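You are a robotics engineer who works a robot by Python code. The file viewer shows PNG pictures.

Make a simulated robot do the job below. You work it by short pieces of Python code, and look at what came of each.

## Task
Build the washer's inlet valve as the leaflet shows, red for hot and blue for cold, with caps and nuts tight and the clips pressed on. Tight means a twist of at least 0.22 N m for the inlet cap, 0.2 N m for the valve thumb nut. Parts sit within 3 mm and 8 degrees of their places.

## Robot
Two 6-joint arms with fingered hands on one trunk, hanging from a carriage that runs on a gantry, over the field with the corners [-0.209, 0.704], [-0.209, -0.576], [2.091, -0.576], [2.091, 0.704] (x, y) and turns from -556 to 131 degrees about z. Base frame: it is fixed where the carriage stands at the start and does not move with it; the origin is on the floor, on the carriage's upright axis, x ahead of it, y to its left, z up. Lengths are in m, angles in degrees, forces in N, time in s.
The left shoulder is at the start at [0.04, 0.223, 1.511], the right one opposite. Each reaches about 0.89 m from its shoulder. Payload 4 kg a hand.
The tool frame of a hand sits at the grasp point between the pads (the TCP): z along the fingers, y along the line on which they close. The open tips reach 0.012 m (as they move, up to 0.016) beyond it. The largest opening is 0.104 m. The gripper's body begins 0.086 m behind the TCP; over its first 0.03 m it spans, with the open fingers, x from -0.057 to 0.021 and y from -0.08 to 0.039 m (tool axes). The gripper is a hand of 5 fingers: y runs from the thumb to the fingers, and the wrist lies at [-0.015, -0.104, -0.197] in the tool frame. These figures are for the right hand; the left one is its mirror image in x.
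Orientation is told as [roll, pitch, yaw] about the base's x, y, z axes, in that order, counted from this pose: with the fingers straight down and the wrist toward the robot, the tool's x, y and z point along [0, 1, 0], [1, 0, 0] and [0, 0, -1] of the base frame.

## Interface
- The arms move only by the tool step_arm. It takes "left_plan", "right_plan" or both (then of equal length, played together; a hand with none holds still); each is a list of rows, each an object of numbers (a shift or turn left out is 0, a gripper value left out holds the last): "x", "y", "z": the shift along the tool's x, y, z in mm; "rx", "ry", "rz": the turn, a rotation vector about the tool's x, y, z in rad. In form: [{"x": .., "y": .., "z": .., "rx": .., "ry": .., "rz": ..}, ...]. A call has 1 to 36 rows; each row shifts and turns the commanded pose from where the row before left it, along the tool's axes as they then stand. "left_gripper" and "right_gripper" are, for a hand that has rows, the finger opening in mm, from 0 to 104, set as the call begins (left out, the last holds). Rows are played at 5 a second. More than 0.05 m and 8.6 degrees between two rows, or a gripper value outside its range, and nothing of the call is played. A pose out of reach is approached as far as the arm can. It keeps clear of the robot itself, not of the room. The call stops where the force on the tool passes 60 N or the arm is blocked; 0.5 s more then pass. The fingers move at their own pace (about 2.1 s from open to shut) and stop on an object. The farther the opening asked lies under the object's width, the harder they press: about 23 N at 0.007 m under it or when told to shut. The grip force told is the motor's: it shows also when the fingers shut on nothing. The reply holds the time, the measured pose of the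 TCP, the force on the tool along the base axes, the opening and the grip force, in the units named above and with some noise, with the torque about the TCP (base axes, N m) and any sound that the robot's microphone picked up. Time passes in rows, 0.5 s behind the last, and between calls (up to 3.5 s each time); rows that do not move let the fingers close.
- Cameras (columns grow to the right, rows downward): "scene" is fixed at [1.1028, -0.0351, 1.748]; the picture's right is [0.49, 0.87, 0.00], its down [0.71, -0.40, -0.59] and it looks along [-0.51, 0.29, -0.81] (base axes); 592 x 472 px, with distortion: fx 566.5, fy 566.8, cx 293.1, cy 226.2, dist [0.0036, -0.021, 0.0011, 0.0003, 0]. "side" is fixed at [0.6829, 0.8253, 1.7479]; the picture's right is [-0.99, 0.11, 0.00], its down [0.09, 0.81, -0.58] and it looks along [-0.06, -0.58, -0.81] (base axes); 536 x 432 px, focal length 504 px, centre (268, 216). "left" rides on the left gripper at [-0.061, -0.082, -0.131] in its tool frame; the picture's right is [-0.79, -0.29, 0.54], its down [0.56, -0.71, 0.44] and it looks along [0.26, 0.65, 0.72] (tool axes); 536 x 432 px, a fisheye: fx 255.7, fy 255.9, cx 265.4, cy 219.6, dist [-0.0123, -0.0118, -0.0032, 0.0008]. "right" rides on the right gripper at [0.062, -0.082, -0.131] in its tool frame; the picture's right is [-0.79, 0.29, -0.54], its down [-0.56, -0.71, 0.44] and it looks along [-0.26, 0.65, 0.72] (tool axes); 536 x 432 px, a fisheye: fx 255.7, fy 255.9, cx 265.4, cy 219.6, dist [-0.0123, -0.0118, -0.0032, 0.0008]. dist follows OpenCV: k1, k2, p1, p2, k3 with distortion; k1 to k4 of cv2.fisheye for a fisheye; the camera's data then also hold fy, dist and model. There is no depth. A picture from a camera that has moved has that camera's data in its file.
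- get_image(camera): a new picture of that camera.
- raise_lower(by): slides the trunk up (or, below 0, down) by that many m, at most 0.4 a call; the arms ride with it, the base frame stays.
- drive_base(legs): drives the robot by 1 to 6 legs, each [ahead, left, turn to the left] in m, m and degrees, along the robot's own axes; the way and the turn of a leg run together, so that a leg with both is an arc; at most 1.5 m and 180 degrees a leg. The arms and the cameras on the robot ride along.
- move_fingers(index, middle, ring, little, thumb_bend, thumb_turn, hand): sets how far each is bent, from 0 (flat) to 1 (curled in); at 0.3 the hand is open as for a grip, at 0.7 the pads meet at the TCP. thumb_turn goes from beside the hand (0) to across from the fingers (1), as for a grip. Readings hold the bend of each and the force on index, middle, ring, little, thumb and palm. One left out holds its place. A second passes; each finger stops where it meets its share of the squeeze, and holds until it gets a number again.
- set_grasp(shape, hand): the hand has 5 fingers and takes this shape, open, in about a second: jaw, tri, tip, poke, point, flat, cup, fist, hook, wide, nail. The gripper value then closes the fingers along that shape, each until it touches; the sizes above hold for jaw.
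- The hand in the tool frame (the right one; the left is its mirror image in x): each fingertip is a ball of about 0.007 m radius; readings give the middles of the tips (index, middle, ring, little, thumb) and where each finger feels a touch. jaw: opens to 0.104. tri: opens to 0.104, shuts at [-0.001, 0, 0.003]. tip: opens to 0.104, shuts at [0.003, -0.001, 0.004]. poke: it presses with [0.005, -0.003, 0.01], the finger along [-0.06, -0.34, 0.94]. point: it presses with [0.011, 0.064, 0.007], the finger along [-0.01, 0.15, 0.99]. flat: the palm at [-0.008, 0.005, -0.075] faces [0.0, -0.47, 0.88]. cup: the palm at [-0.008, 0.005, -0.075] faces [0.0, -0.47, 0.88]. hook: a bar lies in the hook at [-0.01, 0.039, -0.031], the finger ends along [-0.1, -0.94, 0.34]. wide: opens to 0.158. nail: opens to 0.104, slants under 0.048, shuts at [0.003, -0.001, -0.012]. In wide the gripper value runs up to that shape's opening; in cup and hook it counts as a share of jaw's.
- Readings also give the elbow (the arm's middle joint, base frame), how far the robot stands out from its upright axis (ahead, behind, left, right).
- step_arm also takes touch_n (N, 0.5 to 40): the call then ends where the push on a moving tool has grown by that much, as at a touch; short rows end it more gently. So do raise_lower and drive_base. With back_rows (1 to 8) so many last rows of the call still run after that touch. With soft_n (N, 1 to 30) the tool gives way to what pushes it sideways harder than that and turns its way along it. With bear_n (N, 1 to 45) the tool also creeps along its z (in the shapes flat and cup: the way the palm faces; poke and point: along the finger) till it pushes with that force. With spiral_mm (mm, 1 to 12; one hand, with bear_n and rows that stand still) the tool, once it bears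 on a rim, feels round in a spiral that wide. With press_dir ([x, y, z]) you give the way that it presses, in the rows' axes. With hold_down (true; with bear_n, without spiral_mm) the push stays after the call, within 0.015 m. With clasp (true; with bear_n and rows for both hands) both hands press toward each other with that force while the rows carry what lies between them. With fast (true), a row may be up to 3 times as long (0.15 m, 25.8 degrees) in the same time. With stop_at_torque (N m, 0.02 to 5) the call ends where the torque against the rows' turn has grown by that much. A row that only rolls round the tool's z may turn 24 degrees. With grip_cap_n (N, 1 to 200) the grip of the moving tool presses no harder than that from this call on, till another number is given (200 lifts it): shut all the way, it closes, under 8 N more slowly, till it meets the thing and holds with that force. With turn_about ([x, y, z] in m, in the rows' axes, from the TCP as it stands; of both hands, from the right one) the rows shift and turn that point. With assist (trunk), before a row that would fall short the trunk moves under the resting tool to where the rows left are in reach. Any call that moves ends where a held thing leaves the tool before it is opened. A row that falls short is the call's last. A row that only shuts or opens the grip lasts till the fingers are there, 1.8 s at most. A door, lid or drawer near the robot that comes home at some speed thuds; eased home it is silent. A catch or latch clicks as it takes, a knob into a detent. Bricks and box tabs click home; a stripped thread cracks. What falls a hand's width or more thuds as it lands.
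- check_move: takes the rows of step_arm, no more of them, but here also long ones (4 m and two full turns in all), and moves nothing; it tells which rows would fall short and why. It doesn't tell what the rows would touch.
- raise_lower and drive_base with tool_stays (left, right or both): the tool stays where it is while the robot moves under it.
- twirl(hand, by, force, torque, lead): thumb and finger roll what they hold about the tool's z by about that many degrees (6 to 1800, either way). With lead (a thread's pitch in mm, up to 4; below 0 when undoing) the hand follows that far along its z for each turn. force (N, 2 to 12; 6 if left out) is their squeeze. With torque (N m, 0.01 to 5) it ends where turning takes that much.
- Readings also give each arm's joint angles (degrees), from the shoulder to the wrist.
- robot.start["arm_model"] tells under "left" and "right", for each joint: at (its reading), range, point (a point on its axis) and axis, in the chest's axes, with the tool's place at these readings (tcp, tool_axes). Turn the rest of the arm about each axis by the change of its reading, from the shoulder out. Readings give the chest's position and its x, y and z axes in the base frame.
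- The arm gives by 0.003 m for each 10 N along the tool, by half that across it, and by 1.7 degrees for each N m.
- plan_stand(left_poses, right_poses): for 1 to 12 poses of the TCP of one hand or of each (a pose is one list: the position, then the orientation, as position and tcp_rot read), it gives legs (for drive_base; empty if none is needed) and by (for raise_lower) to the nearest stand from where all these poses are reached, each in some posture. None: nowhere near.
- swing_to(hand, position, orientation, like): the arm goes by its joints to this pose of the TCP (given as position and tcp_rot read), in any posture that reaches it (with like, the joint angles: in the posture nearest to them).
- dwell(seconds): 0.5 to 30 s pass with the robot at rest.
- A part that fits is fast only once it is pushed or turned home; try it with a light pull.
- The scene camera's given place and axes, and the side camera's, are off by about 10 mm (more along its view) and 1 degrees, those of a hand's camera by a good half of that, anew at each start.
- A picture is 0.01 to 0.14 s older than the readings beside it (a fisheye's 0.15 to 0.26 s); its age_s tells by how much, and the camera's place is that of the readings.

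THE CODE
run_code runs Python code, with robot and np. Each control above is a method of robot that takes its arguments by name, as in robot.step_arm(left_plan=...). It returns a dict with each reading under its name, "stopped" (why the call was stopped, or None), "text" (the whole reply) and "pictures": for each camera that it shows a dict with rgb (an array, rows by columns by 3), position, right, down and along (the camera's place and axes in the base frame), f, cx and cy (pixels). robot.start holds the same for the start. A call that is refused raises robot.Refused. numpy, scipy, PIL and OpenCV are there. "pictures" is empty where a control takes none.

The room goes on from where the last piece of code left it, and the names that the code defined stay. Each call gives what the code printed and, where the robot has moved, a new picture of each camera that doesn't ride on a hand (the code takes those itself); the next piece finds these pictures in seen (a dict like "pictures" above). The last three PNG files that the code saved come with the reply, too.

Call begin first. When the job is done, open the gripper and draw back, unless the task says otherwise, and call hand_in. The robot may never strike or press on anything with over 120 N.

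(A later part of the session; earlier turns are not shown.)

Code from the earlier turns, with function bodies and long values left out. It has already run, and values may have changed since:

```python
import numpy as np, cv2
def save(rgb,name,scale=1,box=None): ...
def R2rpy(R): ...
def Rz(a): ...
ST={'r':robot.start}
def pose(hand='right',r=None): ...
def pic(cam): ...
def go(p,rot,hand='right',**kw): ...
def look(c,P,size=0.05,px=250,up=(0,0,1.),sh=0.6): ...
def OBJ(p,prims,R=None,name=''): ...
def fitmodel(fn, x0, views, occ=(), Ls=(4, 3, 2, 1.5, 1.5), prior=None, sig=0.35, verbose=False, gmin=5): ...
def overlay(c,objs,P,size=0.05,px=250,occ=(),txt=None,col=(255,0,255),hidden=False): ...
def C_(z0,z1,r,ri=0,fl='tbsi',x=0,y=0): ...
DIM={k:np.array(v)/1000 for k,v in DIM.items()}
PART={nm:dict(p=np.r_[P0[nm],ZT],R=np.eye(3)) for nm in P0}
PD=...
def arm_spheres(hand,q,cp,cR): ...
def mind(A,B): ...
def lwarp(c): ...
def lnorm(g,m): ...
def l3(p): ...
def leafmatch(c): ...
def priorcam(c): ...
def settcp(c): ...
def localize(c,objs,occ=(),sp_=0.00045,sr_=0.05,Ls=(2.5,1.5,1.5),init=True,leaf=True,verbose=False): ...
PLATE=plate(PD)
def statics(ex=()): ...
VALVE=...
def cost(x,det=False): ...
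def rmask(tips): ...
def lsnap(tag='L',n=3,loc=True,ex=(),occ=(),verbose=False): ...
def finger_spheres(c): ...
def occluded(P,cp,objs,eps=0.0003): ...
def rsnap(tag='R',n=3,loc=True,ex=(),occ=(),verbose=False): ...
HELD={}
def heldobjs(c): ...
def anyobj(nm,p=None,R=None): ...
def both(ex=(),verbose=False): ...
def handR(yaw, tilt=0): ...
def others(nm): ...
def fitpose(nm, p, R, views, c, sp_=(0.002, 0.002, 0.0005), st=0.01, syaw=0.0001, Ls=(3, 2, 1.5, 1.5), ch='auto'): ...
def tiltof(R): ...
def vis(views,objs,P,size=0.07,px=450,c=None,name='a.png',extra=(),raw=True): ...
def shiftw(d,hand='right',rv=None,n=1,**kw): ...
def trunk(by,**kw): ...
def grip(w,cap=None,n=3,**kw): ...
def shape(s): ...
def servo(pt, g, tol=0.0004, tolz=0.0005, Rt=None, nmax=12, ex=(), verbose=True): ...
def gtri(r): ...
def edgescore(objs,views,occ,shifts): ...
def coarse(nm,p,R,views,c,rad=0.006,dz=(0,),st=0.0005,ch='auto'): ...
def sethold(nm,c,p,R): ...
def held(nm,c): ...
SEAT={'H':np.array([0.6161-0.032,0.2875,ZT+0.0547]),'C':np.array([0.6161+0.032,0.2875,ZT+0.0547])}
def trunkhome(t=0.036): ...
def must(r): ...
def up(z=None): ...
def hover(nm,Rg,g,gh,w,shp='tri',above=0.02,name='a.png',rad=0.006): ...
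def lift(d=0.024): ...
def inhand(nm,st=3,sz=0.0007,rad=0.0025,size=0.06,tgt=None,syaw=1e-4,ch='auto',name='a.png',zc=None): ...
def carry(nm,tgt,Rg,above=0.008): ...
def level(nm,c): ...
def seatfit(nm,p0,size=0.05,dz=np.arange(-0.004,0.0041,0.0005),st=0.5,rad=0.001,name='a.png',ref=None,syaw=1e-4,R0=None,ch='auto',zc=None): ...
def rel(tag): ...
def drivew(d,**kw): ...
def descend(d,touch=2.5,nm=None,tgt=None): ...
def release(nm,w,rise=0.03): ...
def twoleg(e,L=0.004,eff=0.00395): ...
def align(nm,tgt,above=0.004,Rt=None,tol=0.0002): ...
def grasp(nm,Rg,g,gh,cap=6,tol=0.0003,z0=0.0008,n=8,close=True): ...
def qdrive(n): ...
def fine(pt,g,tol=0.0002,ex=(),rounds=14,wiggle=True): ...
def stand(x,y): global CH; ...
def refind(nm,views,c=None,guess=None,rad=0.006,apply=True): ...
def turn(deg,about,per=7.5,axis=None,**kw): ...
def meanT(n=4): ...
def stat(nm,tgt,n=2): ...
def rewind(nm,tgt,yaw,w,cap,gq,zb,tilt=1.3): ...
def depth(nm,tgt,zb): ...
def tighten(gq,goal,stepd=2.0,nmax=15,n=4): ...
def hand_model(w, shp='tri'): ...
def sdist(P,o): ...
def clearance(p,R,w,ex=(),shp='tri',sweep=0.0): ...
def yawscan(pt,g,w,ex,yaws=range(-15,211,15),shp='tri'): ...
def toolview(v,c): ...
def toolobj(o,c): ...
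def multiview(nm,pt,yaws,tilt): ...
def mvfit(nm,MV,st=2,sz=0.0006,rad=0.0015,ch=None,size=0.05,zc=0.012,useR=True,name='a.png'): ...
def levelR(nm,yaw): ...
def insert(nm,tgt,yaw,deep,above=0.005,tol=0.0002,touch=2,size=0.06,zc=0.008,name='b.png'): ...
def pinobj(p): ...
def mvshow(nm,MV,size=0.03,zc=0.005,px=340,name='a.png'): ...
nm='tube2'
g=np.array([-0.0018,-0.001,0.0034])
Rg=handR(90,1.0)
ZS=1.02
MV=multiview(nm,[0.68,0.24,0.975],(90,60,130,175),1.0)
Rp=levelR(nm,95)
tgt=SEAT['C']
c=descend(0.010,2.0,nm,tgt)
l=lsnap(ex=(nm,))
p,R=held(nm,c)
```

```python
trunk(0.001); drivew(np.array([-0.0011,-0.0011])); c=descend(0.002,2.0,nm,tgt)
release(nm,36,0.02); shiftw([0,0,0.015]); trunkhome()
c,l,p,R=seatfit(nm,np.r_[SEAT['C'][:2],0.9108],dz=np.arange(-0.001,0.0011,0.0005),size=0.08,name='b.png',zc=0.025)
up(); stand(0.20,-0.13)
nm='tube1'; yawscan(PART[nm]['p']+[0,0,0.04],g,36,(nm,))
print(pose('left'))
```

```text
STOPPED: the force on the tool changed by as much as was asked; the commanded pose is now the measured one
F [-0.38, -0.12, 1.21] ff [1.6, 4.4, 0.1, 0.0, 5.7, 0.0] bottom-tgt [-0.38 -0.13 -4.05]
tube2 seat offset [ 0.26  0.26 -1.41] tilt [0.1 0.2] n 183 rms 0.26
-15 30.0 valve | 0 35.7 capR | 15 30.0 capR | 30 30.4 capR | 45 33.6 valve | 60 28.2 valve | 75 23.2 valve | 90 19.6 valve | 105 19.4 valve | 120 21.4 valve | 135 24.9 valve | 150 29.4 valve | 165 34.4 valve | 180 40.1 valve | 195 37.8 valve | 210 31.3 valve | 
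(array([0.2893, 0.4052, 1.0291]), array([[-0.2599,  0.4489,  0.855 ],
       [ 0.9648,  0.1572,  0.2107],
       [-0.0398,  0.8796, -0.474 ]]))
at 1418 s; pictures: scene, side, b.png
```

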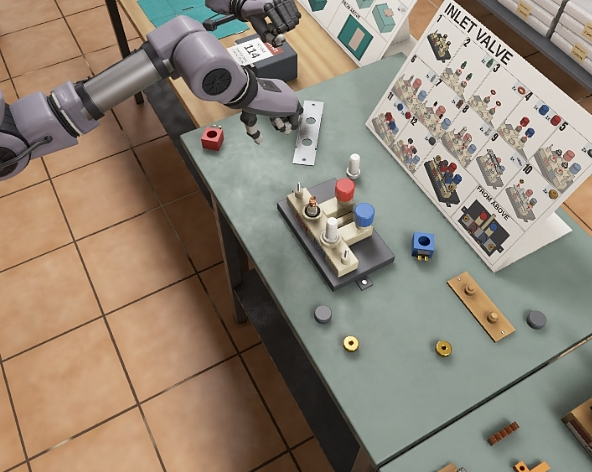

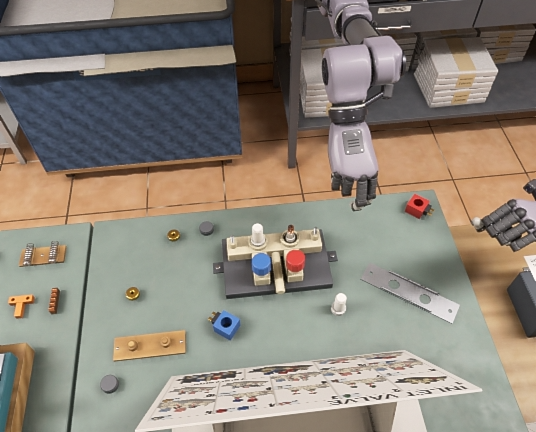

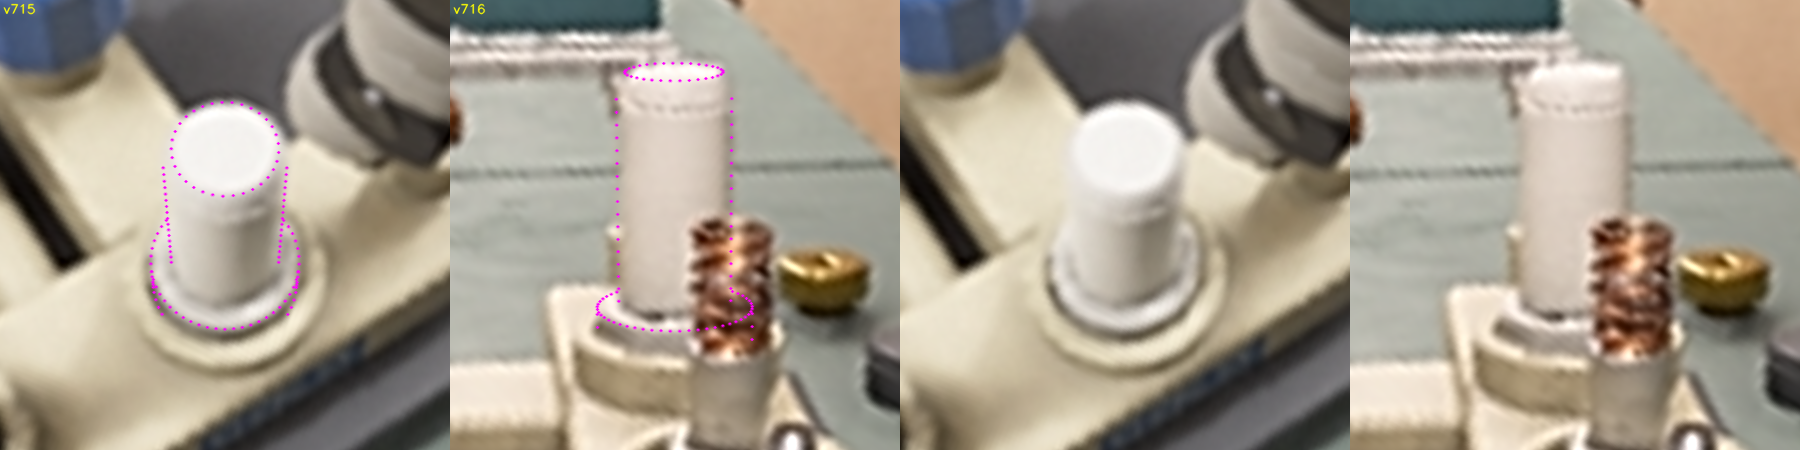

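```python
Rg=handR(90,0.5); g=np.array([-0.0015,-0.001,0.0034])
c,l,inf=hover(nm,Rg,g,0.040,36,above=0.03)
assert inf['moved']<0.002 and inf['n']>40
refind(nm,[c,l],c,rad=0.002)
c=grasp(nm,Rg,g,0.040,cap=7,z0=0.0005,tol=0.0006); lift()
must(go([0.49,0.24,ZS],Rg)); stand(0.385,-0.118)
MV=multiview(nm,[0.68,0.24,0.98],(90,60,130,175),1.0); mvfit(nm,MV,size=0.075,zc=0.025,rad=0.0021,name='b.png')
```

```text
tube1 at [0.5086 0.4274] moved [0.18 0.05] n 104 rms 0.28
tube1 at [0.5086 0.4274] moved [0.18 0.05] n 241 rms 0.25
fine [[-0.85, 1.48], [-0.93, 0.53], [0.18, -0.54]] -> [ 0.18 -0.54 -2.36]
right p [0.5069, 0.4282, 0.903] rot [0.2, -0.6, 89.9] F [0.2, 0.3, -0.2] T [-0.01, 0.0, 0.0] w 0.0132 gf 6.9 ff [2.8, 3.7, 0.0, 0.0, 6.1, 0.0] q [13.4, 4.9, 0.0, 67.1, 6.2, -43.0, -1.7]
grasp pt err [ 0.13 -0.44 -0.33]
right p [0.5051, 0.4297, 1.0201] rot [0.2, -0.6, 89.9] F [1.3, -0.7, 0.2] T [0.02, 0.0, 0.0] w 0.0132 gf 6.8 ff [2.9, 3.7, 0.1, 0.1, 5.9, 0.0] q [11.5, 6.3, 0.0, 91.1, 5.9, -65.0, 1.0]
tool pose [-1.86 -2.24 42.43] was [-1.82 -1.81 43.22] world tilt [ 0.4 -1.9] sd [0.09 0.1  0.07 0.3  0.28] n 476 rms 0.34
at 1448 s; pictures: scene, side, a.png, b.png
```

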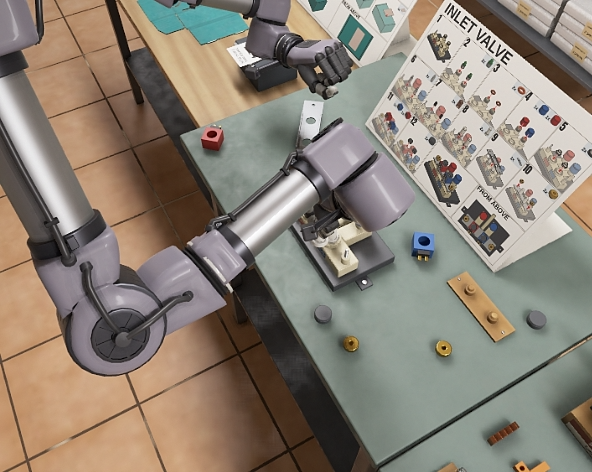

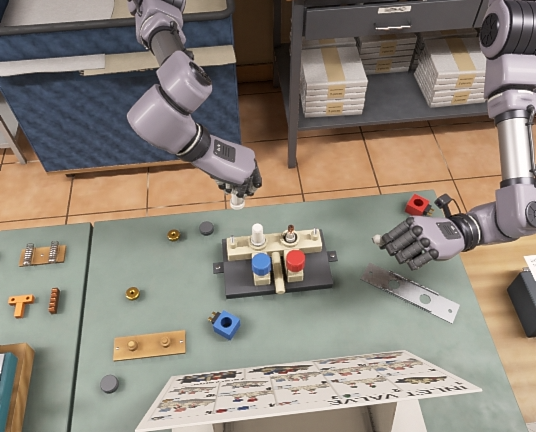

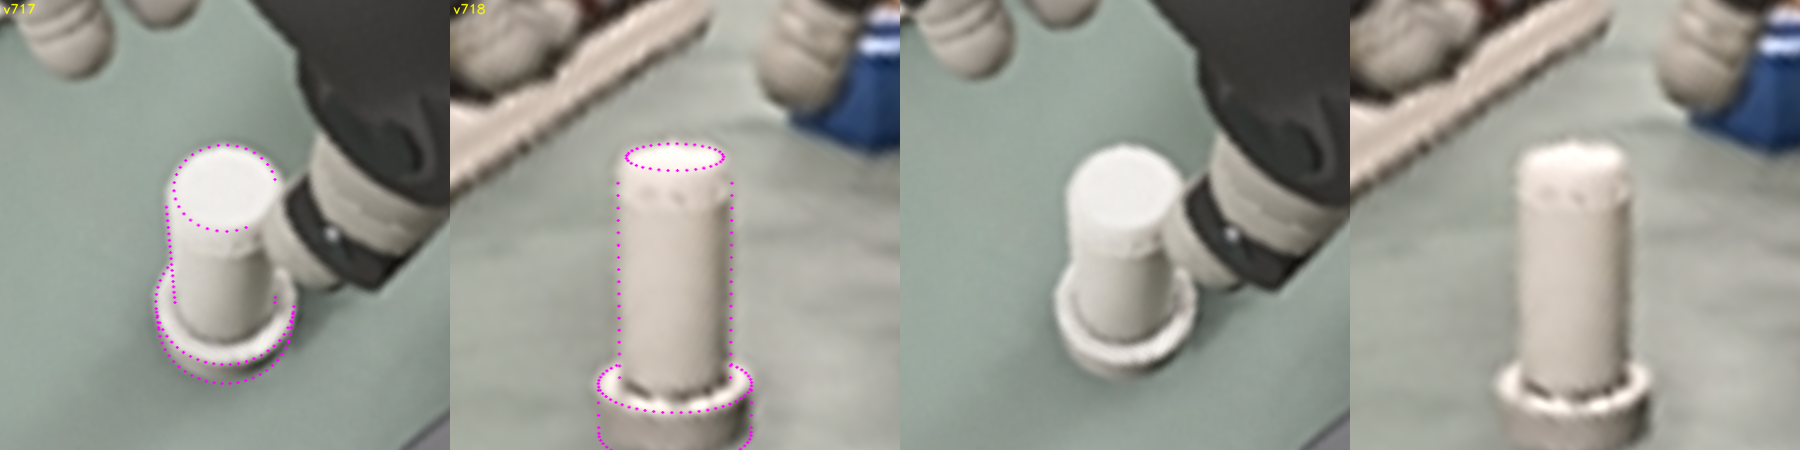

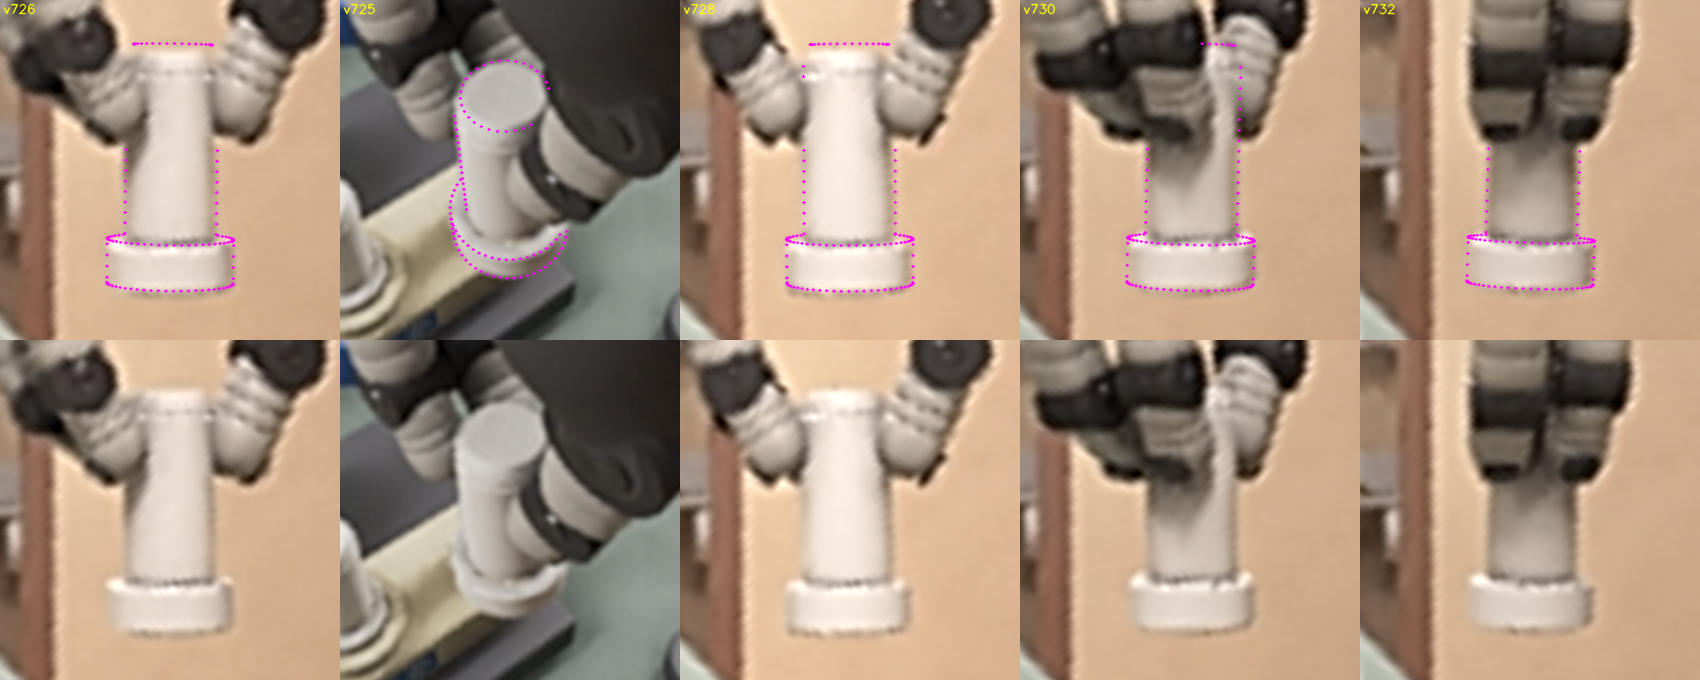

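```python
tgt=np.r_[SEAT['H'][:2]+[-0.0004,-0.0003],0.9525]; Rp=levelR(nm,114); print(clearance(np.r_[tgt[:2],0.910]-Rp@HELD[nm][0],Rp,36,ex=('spr1',)))
t=tgt-Rp@HELD[nm][0]; must(go([t[0],t[1],pose()[0][2]],Rp))
insert(nm,tgt,114,0.044,touch=1.8,size=0.08,zc=0.0)
c=rsnap(); print((held(nm,c)[0]-SEAT['H'])*1000)
```

```text
(np.float64(11.5), 'capR')
rpy [  1.6  -0.6 114. ]
fine [[-2.27, 1.59], [-0.7, 0.88], [-1.68, 1.39], [-3.54, 0.15], [0.89, 0.29], [-0.92, -1.0], [0.2, 0.16]] -> [0.2  0.16 0.6 ]
STOPPED: the force on the tool changed by as much as was asked; the commanded pose is now the measured one
F [-0.23, -0.21, 0.46] ff [3.7, 5.3, 0.0, 0.1, 6.5, 0.0] bottom-tgt [ -0.2   -0.14 -40.9 ]
[-0.6252 -0.4462 -3.1055]
at 1464 s; pictures: scene, side, b.png
```

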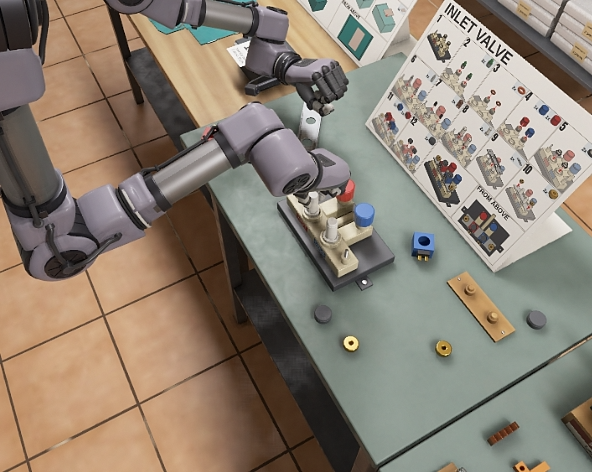

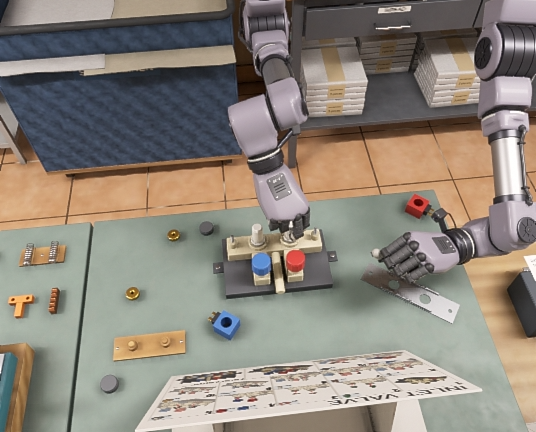

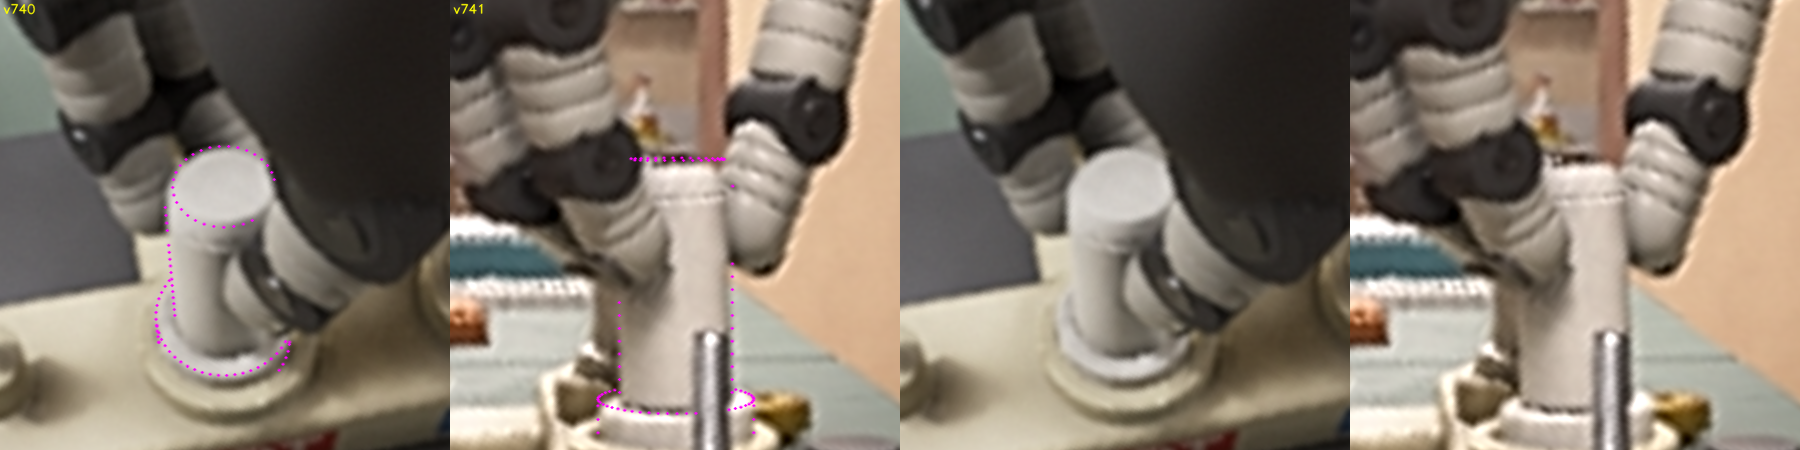

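```python
tgt=SEAT['H']; trunk(0.001); drivew(np.array([0.0011,0.0])); c=descend(0.003,2.5,nm,tgt)
release(nm,36,0.02); shiftw([0,0,0.015]); trunkhome()
c,l,p,R=seatfit(nm,np.r_[SEAT['H'][:2],0.9100],dz=np.arange(-0.001,0.0011,0.0005),size=0.08,name='b.png',zc=0.025)
Vp=[c,l]
for (x,y,z,yaw) in ((0.62,0.30,0.99,110),(0.67,0.31,0.99,90),(0.64,0.31,0.99,160),(0.665,0.33,0.99,55)):
    if go([x,y,z],handR(yaw,0)) is not None: Vp.append(rsnap(ex=('tube1','tube2')))
def oc(v): return [VALVE]+([finger_spheres(v)] if v is not Vp[1] else [finger_spheres(Vp[0])])
def tubeobj(p,d): return OBJ(p,[C_(0,d[0],d[1],0,'t'),C_(d[0],d[2],d[3],0,'s'),C_(d[2],d[4],d[5],0,'ts')])
d0=np.array([0.0098,0.0137,0.045,0.0095,0.052,0.0095])
x,inf=fitmodel(lambda x,v:[tubeobj(np.r_[SEAT['H'][:2],0.91]+x[:3],d0+x[6:]),tubeobj(np.r_[SEAT['C'][:2],0.91]+x[3:6],d0+x[6:])],np.zeros(12),Vp,oc,(2,1.5,1.2),prior=[0.001,0.001,0.0005]*2+[0.001,0.0005,1e-5,0.0005,0.001,0.0005])
print(x*1000,(d0+x[6:])*1000,inf['sd']*1000,inf['n'],inf['rms'])
O=[tubeobj(np.r_[SEAT['H'][:2],0.91]+x[:3],d0+x[6:]),tubeobj(np.r_[SEAT['C'][:2],0.91]+x[3:6],d0+x[6:])]
save(np.vstack([np.hstack([overlay(v,[o],o['p']+[0,0,0.028],0.07,300,occ=[VALVE]) for v in Vp]) for o in O]),'a.png')
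```

```text
STOPPED: the force on the tool changed by as much as was asked; the commanded pose is now the measured one
F [-0.34, -0.3, 1.05] ff [4.0, 4.8, 0.1, 0.0, 6.5, 0.0] bottom-tgt [ 0.3  -0.28 -3.35]
tube1 seat offset [ 0.02 -0.57 -0.6 ] tilt [-0.  0.] n 200 rms 0.2
[-0.2873 -0.6591 -0.0302  0.0311  0.1394 -0.0103 -0.5709  0.0393 -0.      0.3803  0.4094 -1.2759] [ 9.2291 13.7393 45.      9.8803 52.4094  8.2241] [0.0474 0.0494 0.3257 0.0548 0.0509 0.3278 0.3359 0.0395 0.01   0.0477 0.3303 0.0465] 1006 0.26645227416179995
at 1483 s; pictures: scene, side, b.png, a.png
```

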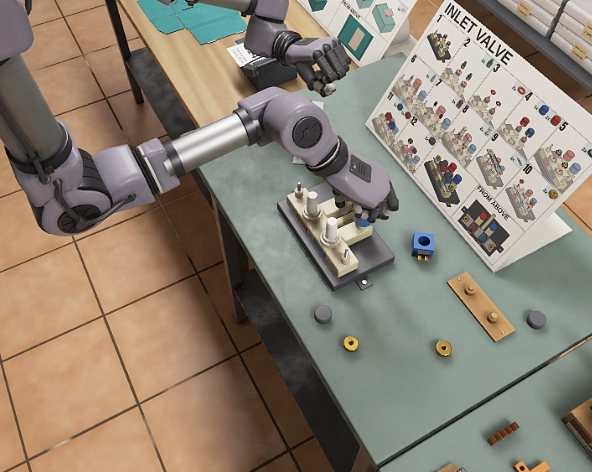

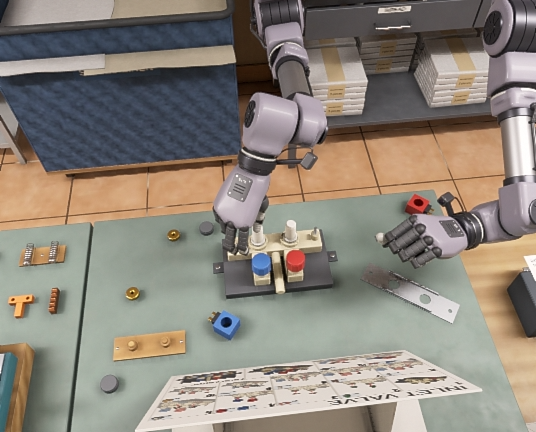

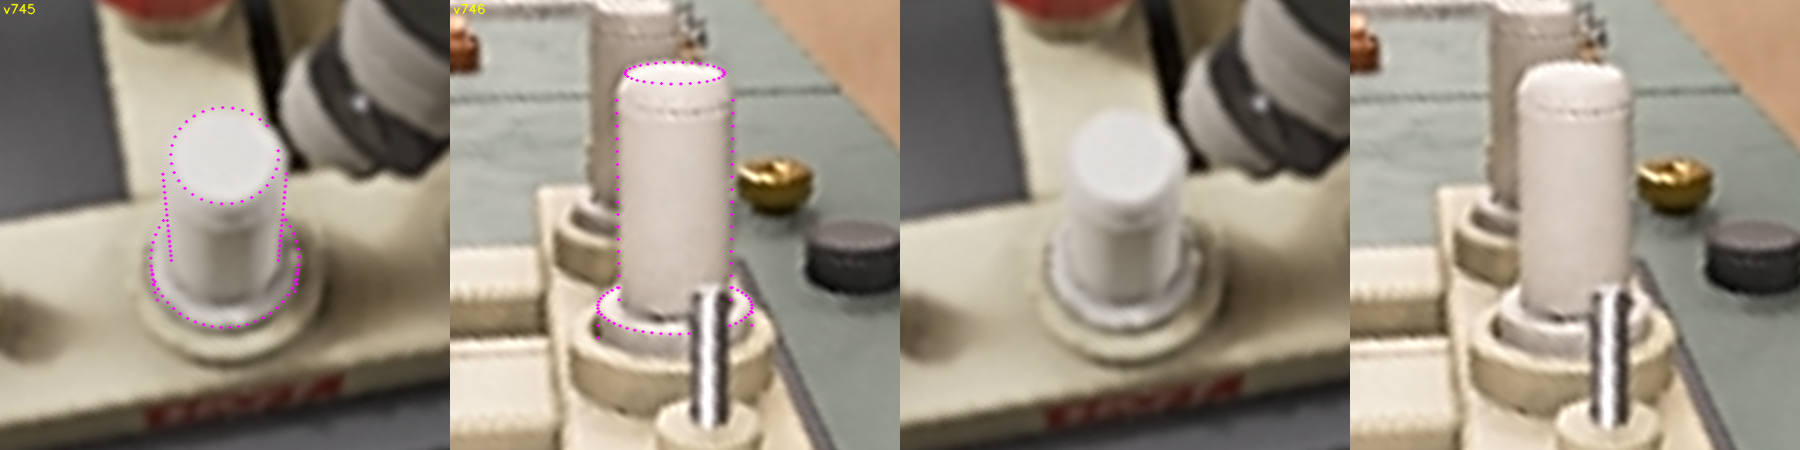

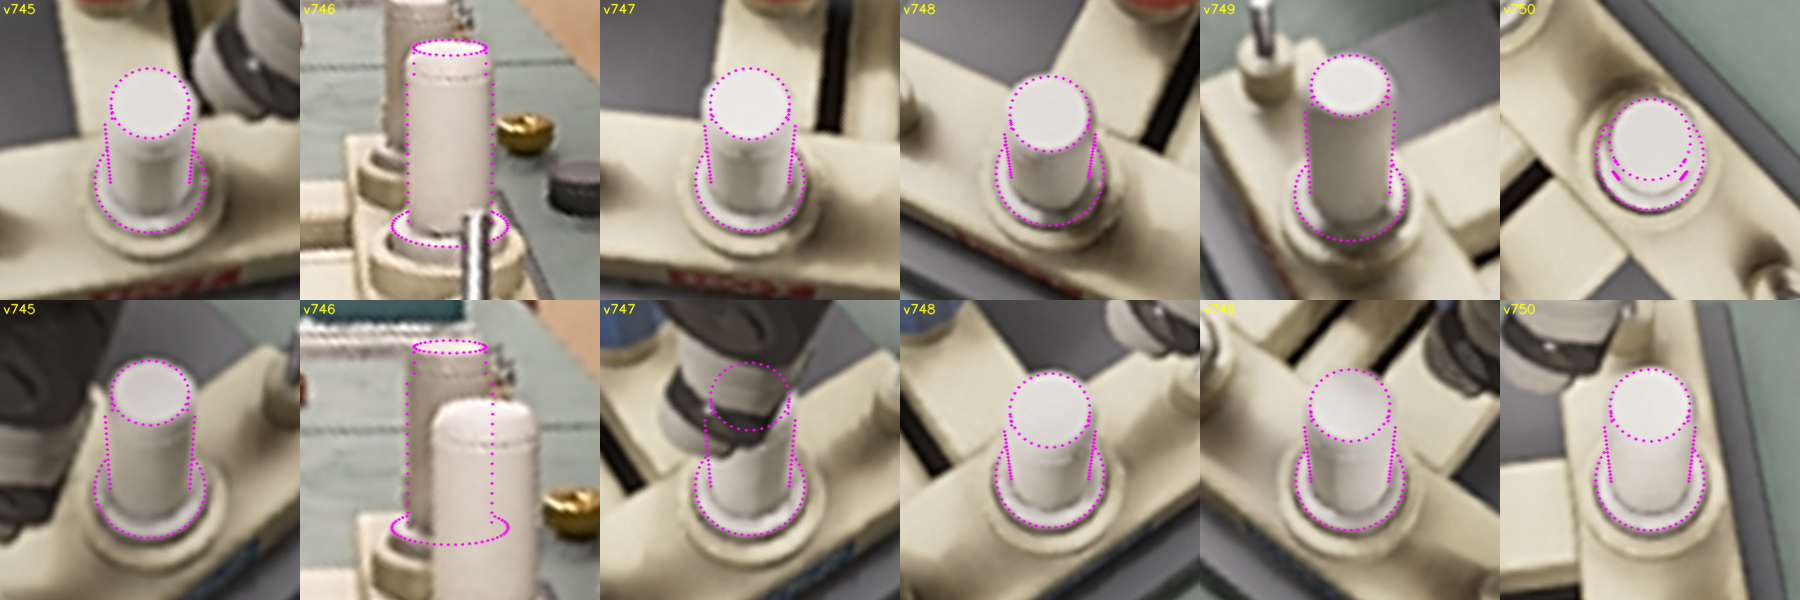

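```python
for n,o in zip(('tube1','tube2'),O): PART[n]['p']=o['p']; PART[n]['R']=np.eye(3)
DIM['tube']=np.array([0.0092,0.0138,0.049,0.0099,0.0524,0.0083])
up()
sc=pic('scene'); sd_=pic('side')
from PIL import Image
a=cv2.resize(np.asarray(sc['rgb'])[0:180,170:370],None,fx=4,fy=4,interpolation=cv2.INTER_CUBIC)
b=cv2.resize(np.asarray(sd_['rgb'])[190:370,336:536],None,fx=4,fy=4,interpolation=cv2.INTER_CUBIC)
save(np.hstack([a,b]),'a.png')
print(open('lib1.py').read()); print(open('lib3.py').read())
```

```text
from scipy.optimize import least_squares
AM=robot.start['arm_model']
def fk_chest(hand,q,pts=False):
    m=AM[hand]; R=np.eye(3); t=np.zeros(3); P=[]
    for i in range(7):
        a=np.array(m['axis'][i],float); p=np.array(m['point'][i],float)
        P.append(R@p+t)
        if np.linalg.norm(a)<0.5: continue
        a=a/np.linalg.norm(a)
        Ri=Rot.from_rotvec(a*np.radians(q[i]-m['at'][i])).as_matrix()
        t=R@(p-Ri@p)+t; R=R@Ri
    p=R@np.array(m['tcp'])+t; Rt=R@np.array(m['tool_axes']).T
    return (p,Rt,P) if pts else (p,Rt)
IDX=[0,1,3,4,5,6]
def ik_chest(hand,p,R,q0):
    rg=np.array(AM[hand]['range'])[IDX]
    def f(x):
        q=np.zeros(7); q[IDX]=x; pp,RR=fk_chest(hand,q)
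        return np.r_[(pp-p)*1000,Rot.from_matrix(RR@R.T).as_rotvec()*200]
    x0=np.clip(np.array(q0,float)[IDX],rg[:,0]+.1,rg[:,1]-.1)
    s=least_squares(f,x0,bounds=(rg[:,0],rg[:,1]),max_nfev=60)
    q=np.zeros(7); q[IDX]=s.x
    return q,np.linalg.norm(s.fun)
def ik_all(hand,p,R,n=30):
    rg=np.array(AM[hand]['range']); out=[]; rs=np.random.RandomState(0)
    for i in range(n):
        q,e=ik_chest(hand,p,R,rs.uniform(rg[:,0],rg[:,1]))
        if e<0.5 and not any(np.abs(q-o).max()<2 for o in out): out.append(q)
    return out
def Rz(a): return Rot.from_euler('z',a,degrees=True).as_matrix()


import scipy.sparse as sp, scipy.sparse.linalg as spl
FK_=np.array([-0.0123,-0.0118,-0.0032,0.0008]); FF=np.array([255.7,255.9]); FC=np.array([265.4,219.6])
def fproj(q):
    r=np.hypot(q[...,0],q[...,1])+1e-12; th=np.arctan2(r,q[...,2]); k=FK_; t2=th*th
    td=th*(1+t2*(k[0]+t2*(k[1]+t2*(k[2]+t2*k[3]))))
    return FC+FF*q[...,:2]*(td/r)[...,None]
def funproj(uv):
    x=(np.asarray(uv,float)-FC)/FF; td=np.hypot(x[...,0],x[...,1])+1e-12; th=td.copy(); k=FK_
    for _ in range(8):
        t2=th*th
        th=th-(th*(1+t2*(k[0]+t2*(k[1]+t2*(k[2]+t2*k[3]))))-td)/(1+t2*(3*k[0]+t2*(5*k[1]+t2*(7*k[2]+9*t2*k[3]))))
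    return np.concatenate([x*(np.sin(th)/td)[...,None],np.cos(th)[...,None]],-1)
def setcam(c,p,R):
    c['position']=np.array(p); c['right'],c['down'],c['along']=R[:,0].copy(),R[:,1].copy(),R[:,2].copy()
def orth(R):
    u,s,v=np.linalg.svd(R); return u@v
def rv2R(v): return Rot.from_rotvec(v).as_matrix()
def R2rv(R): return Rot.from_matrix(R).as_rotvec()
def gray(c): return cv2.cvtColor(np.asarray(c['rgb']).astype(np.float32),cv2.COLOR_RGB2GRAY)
at 1484 s; pictures: scene, side, a.png
```

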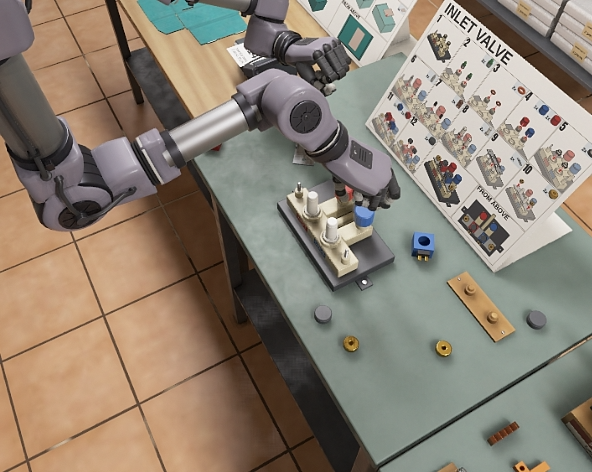

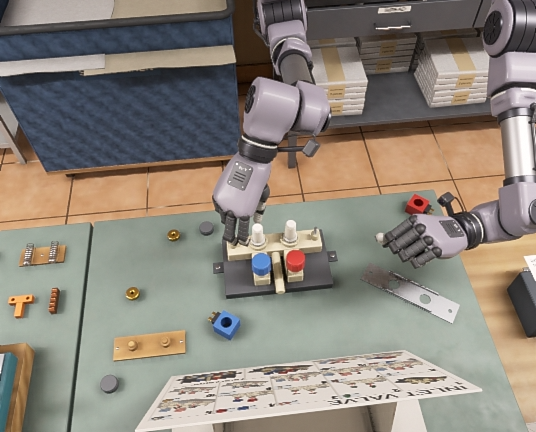

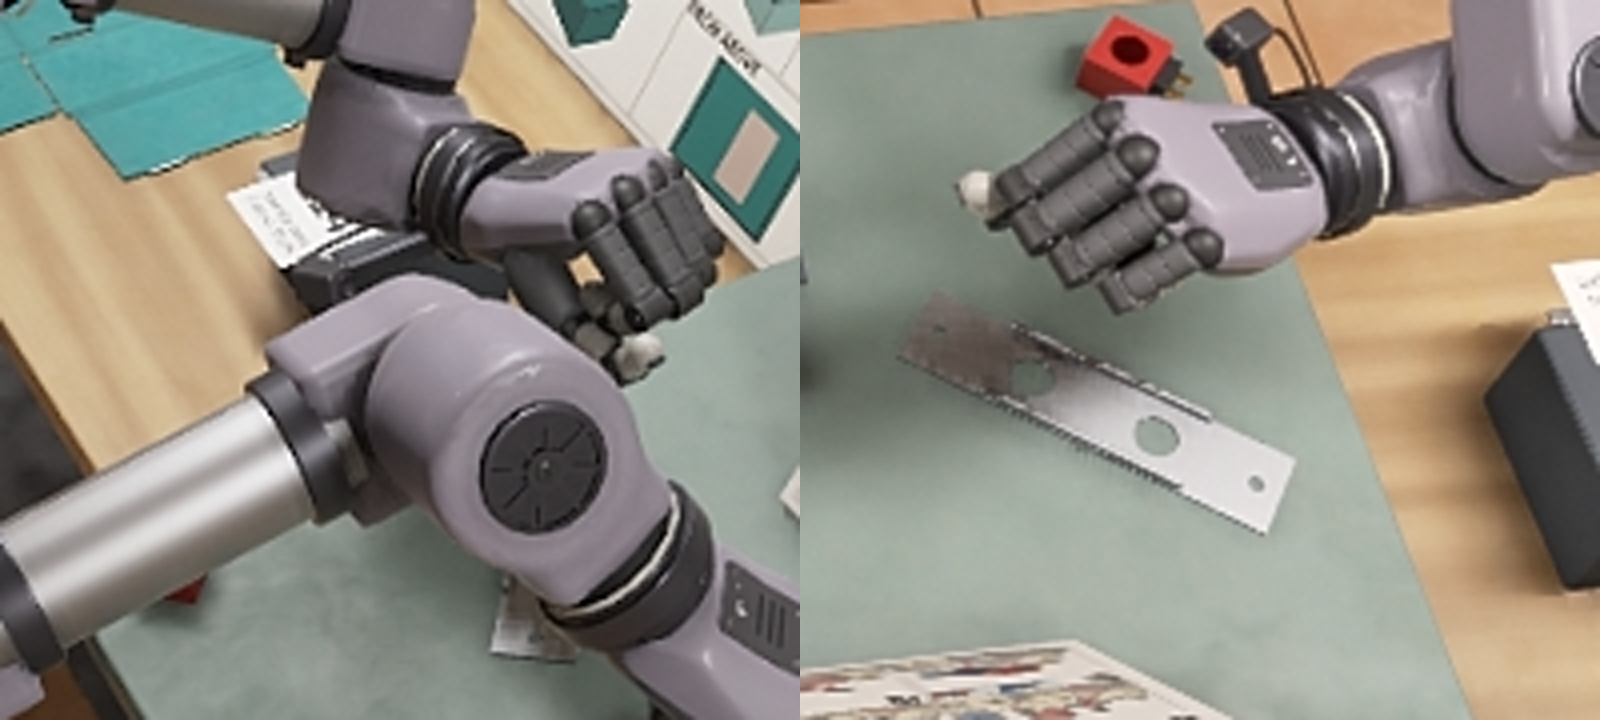

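```python
def pray(c,u,v):
    d=np.array(c['along'])+np.array(c['right'])*(u-c['cx'])/c['f']+np.array(c['down'])*(v-c['cy'])/c['f']; return np.array(c['position']),d/np.linalg.norm(d)
def tri2(a,b):
    A=np.zeros((3,3));B=np.zeros(3)
    for p,d in (a,b): M=np.eye(3)-np.outer(d,d); A+=M; B+=M@p
    X=np.linalg.solve(A,B); return X,np.linalg.norm(np.cross(X-a[0],a[1]))
print(tri2(pray(sc,240.7,66.8),pray(sd_,523.5,256.3)))
print(tri2(pray(sc,170+305/4,265/4),pray(sd_,336+738/4,190+328/4)))
for z in (0.86,0.93):
    for uv in ((269,62),(297,52),(272,27),(269,90),(297,78)):
        p,d=pray(sc,*uv); print(z,uv,p+d*(z-p[2])/d[2])
print(ST['r']['left_elbow'] if 'left_elbow' in ST['r'] else [k for k in ST['r']])
print(PLATE['p'],R2rpy if False else np.degrees(np.arctan2(PLATE['R'][1,0],PLATE['R'][0,0])),PD)
```

```text
(array([0.1317, 0.3775, 0.9097]), np.float64(0.0056757819840231385))
(array([0.1328, 0.3971, 0.8959]), np.float64(0.014768159926857212))
0.86 (269, 62) [0.0831 0.4701 0.86  ]
0.86 (297, 52) [0.0829 0.5489 0.86  ]
0.86 (272, 27) [-0.0382  0.5431  0.86  ]
0.86 (269, 90) [0.1734 0.4223 0.86  ]
0.86 (297, 78) [0.1683 0.5004 0.86  ]
0.93 (269, 62) [0.1634 0.4303 0.93  ]
0.93 (297, 52) [0.1633 0.5029 0.93  ]
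0.93 (272, 27) [0.0517 0.4975 0.93  ]
0.93 (269, 90) [0.2467 0.3862 0.93  ]
0.93 (297, 78) [0.242  0.4582 0.93  ]
[0.1879, 0.1409, 1.2489]
[0.3642 0.407  0.86  ] -36.814468289263736 [ 0.3642  0.407  -0.0643  0.0039  0.094   0.0219  0.032   0.0105  0.0819  0.0034  0.0537  0.0091 -0.    ]
at 1484 s; pictures: none, as the robot has not moved
```

```python
must(go([0.67,0.31,ZS],handR(75,0))); stand(0.08,-0.15); grip(58)
nm='plate'; Rg=handR(53.2,0); g=np.array([-0.001,0.0003,0.0034])
gp=PLATE['p']+[0,0,0.009]; t=gp-Rg@g
must(go([t[0],t[1],ZS],Rg)); must(go(t+[0,0,0.06],Rg)); c1,l1=both(ex=(nm,))
must(go(t+[0,0,0.022],Rg)); c,l=both(ex=(nm,))
p,R,inf=fitpose(nm,PLATE['p'],PLATE['R'],[c1,c,l],c,sp_=(0.002,0.002,1e-5),Ls=(2,1.5,1.5),syaw=2)
print((p-PLATE['p'])*1000,np.degrees(np.arctan2(R[1,0],R[0,0])),inf['n'],inf['rms'],inf['sd'])
vis([c,l],[anyobj(nm,p,R)],p+[0,0,0.01],0.2,px=800,c=c,raw=False); save(np.hstack([look(v,p+[0,0,0.01],0.12,800)[0] for v in (c,l)]),'b.png'); print(np.array(c['tips'])*1000)
```

```text
[ 0.0689  0.1171 -0.0029] -36.59516914568269 760 0.1709624342654626 [0.0487 0.0453 0.0099 0.01   0.01   0.0555]
[[  9.7  36.    4.1]
 [-10.   36.2   4. ]
 [-26.2  -7.3 -55.7]
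 [-42.5 -10.1 -61.4]
 [  0.2 -37.2   3.2]]
at 1493 s; pictures: scene, side, a.png, b.png
```

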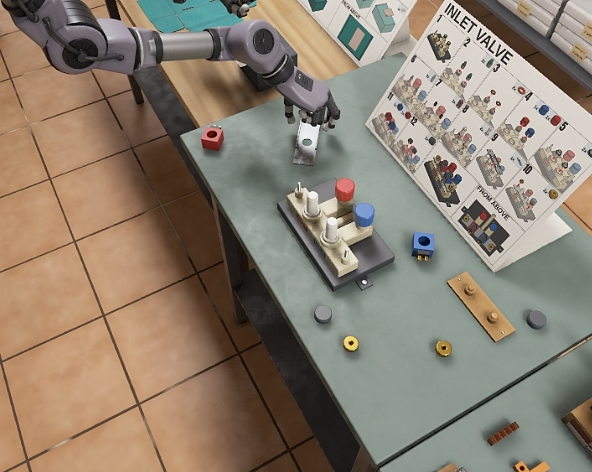

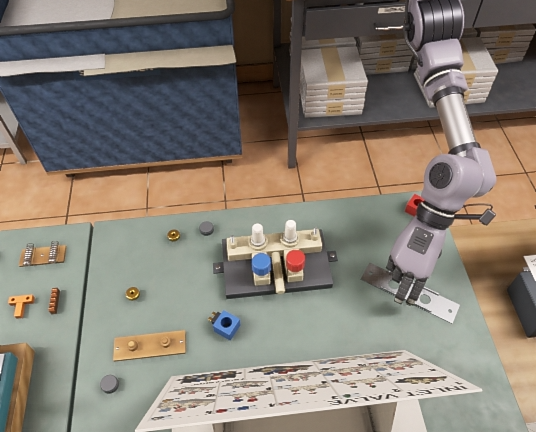

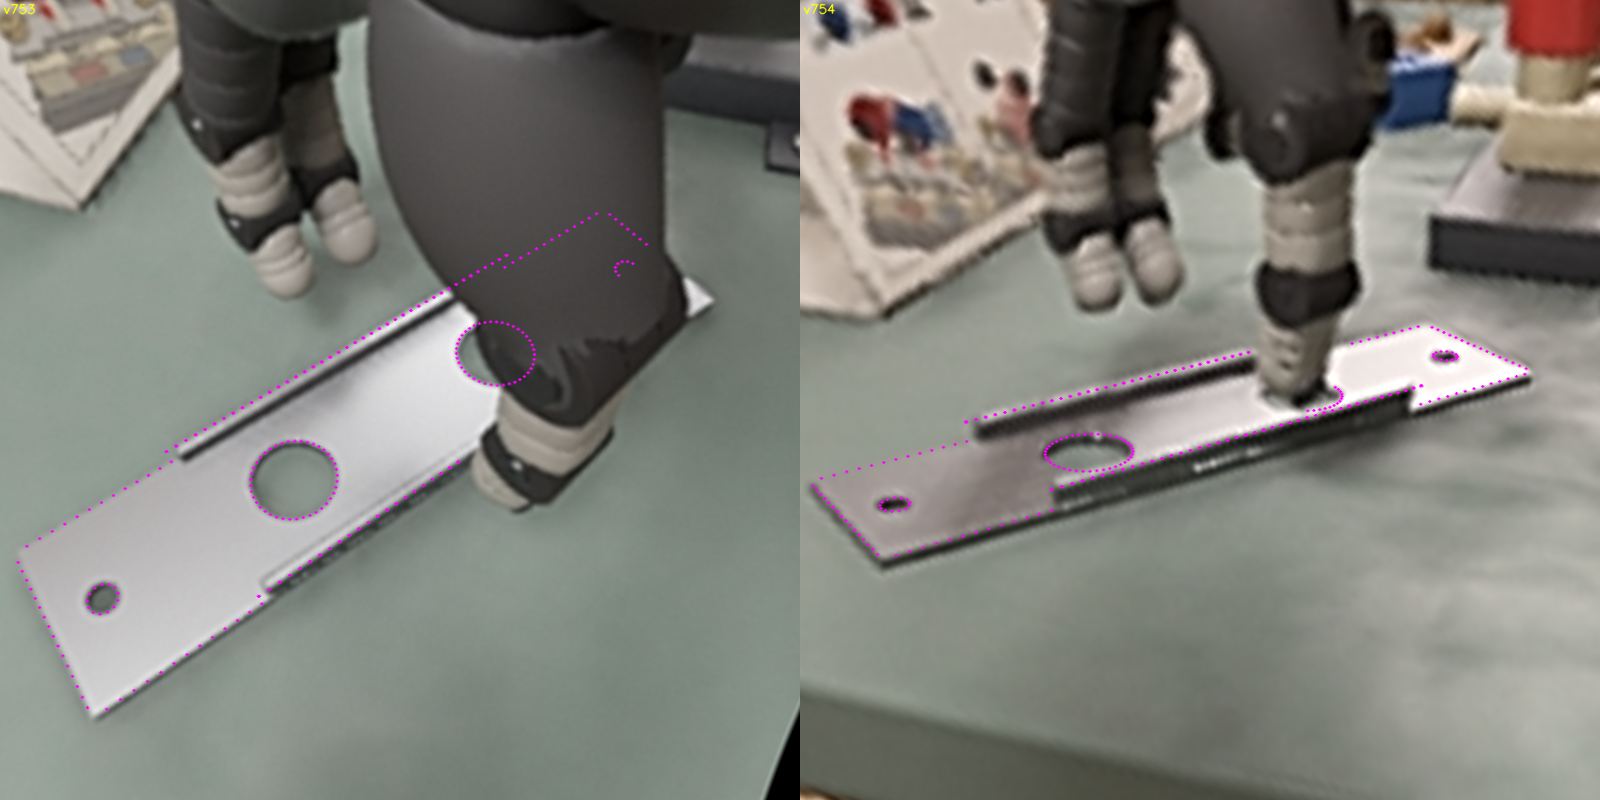

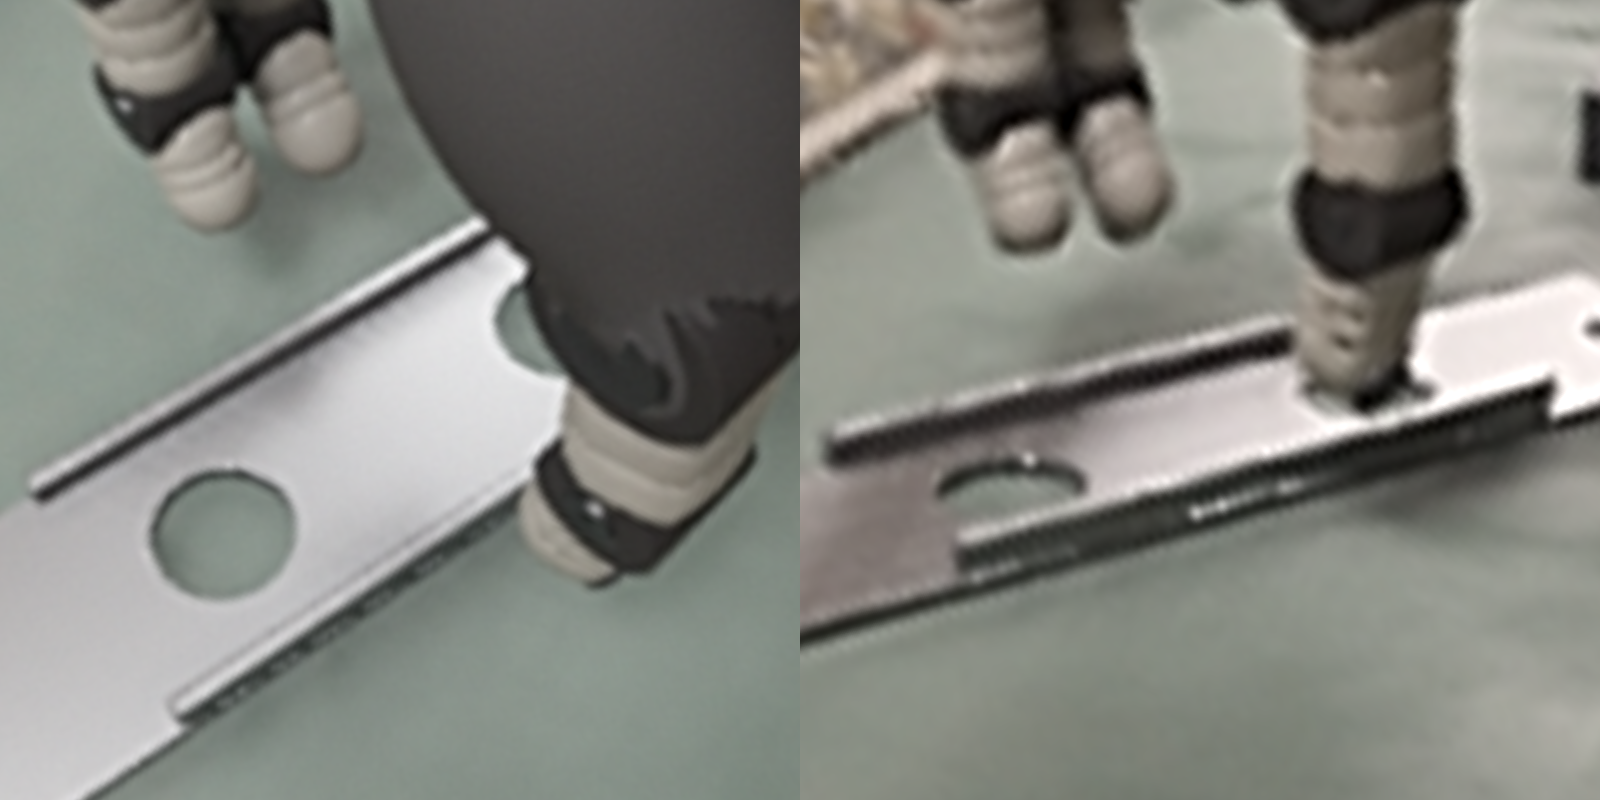

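```python
PLATE['p']=np.r_[p[:2],0.86]; PLATE['R']=Rz(-36.6)
Rg=handR(53.4,0); gp=PLATE['p']+[0,0,0.009]
c=servo(gp+[0,0,0.006],g,tol=0.0008,tolz=0.001,Rt=Rg,nmax=4,ex=(nm,))
c=fine(gp,g,tol=0.0006,ex=(nm,),wiggle=False,rounds=3)
c=descend(0.012,2.5); print('ball centre over table',((c['p']+c['R']@g)[2]-0.8605)*1000,R2rpy(c['R']))
l=lsnap(ex=(nm,)); save(np.hstack([look(v,PLATE['p']+[0,0,0.01],0.1,700)[0] for v in (c,l)]),'b.png')
```

```text
err [ -1.01   1.1  -15.55];  err [ 0.1  -0.38 -0.35];
fine [[0.18, -0.32]] -> [ 0.18 -0.32 -6.44]
STOPPED: the force on the tool changed by as much as was asked; the commanded pose is now the measured one
F [-0.24, -0.16, 0.43] ff [0.0, 0.3, 0.0, 0.0, 0.0, 0.1]
ball centre over table 7.963064930402219 [ 0.0197  0.0289 53.3236]
at 1498 s; pictures: scene, side, b.png
```

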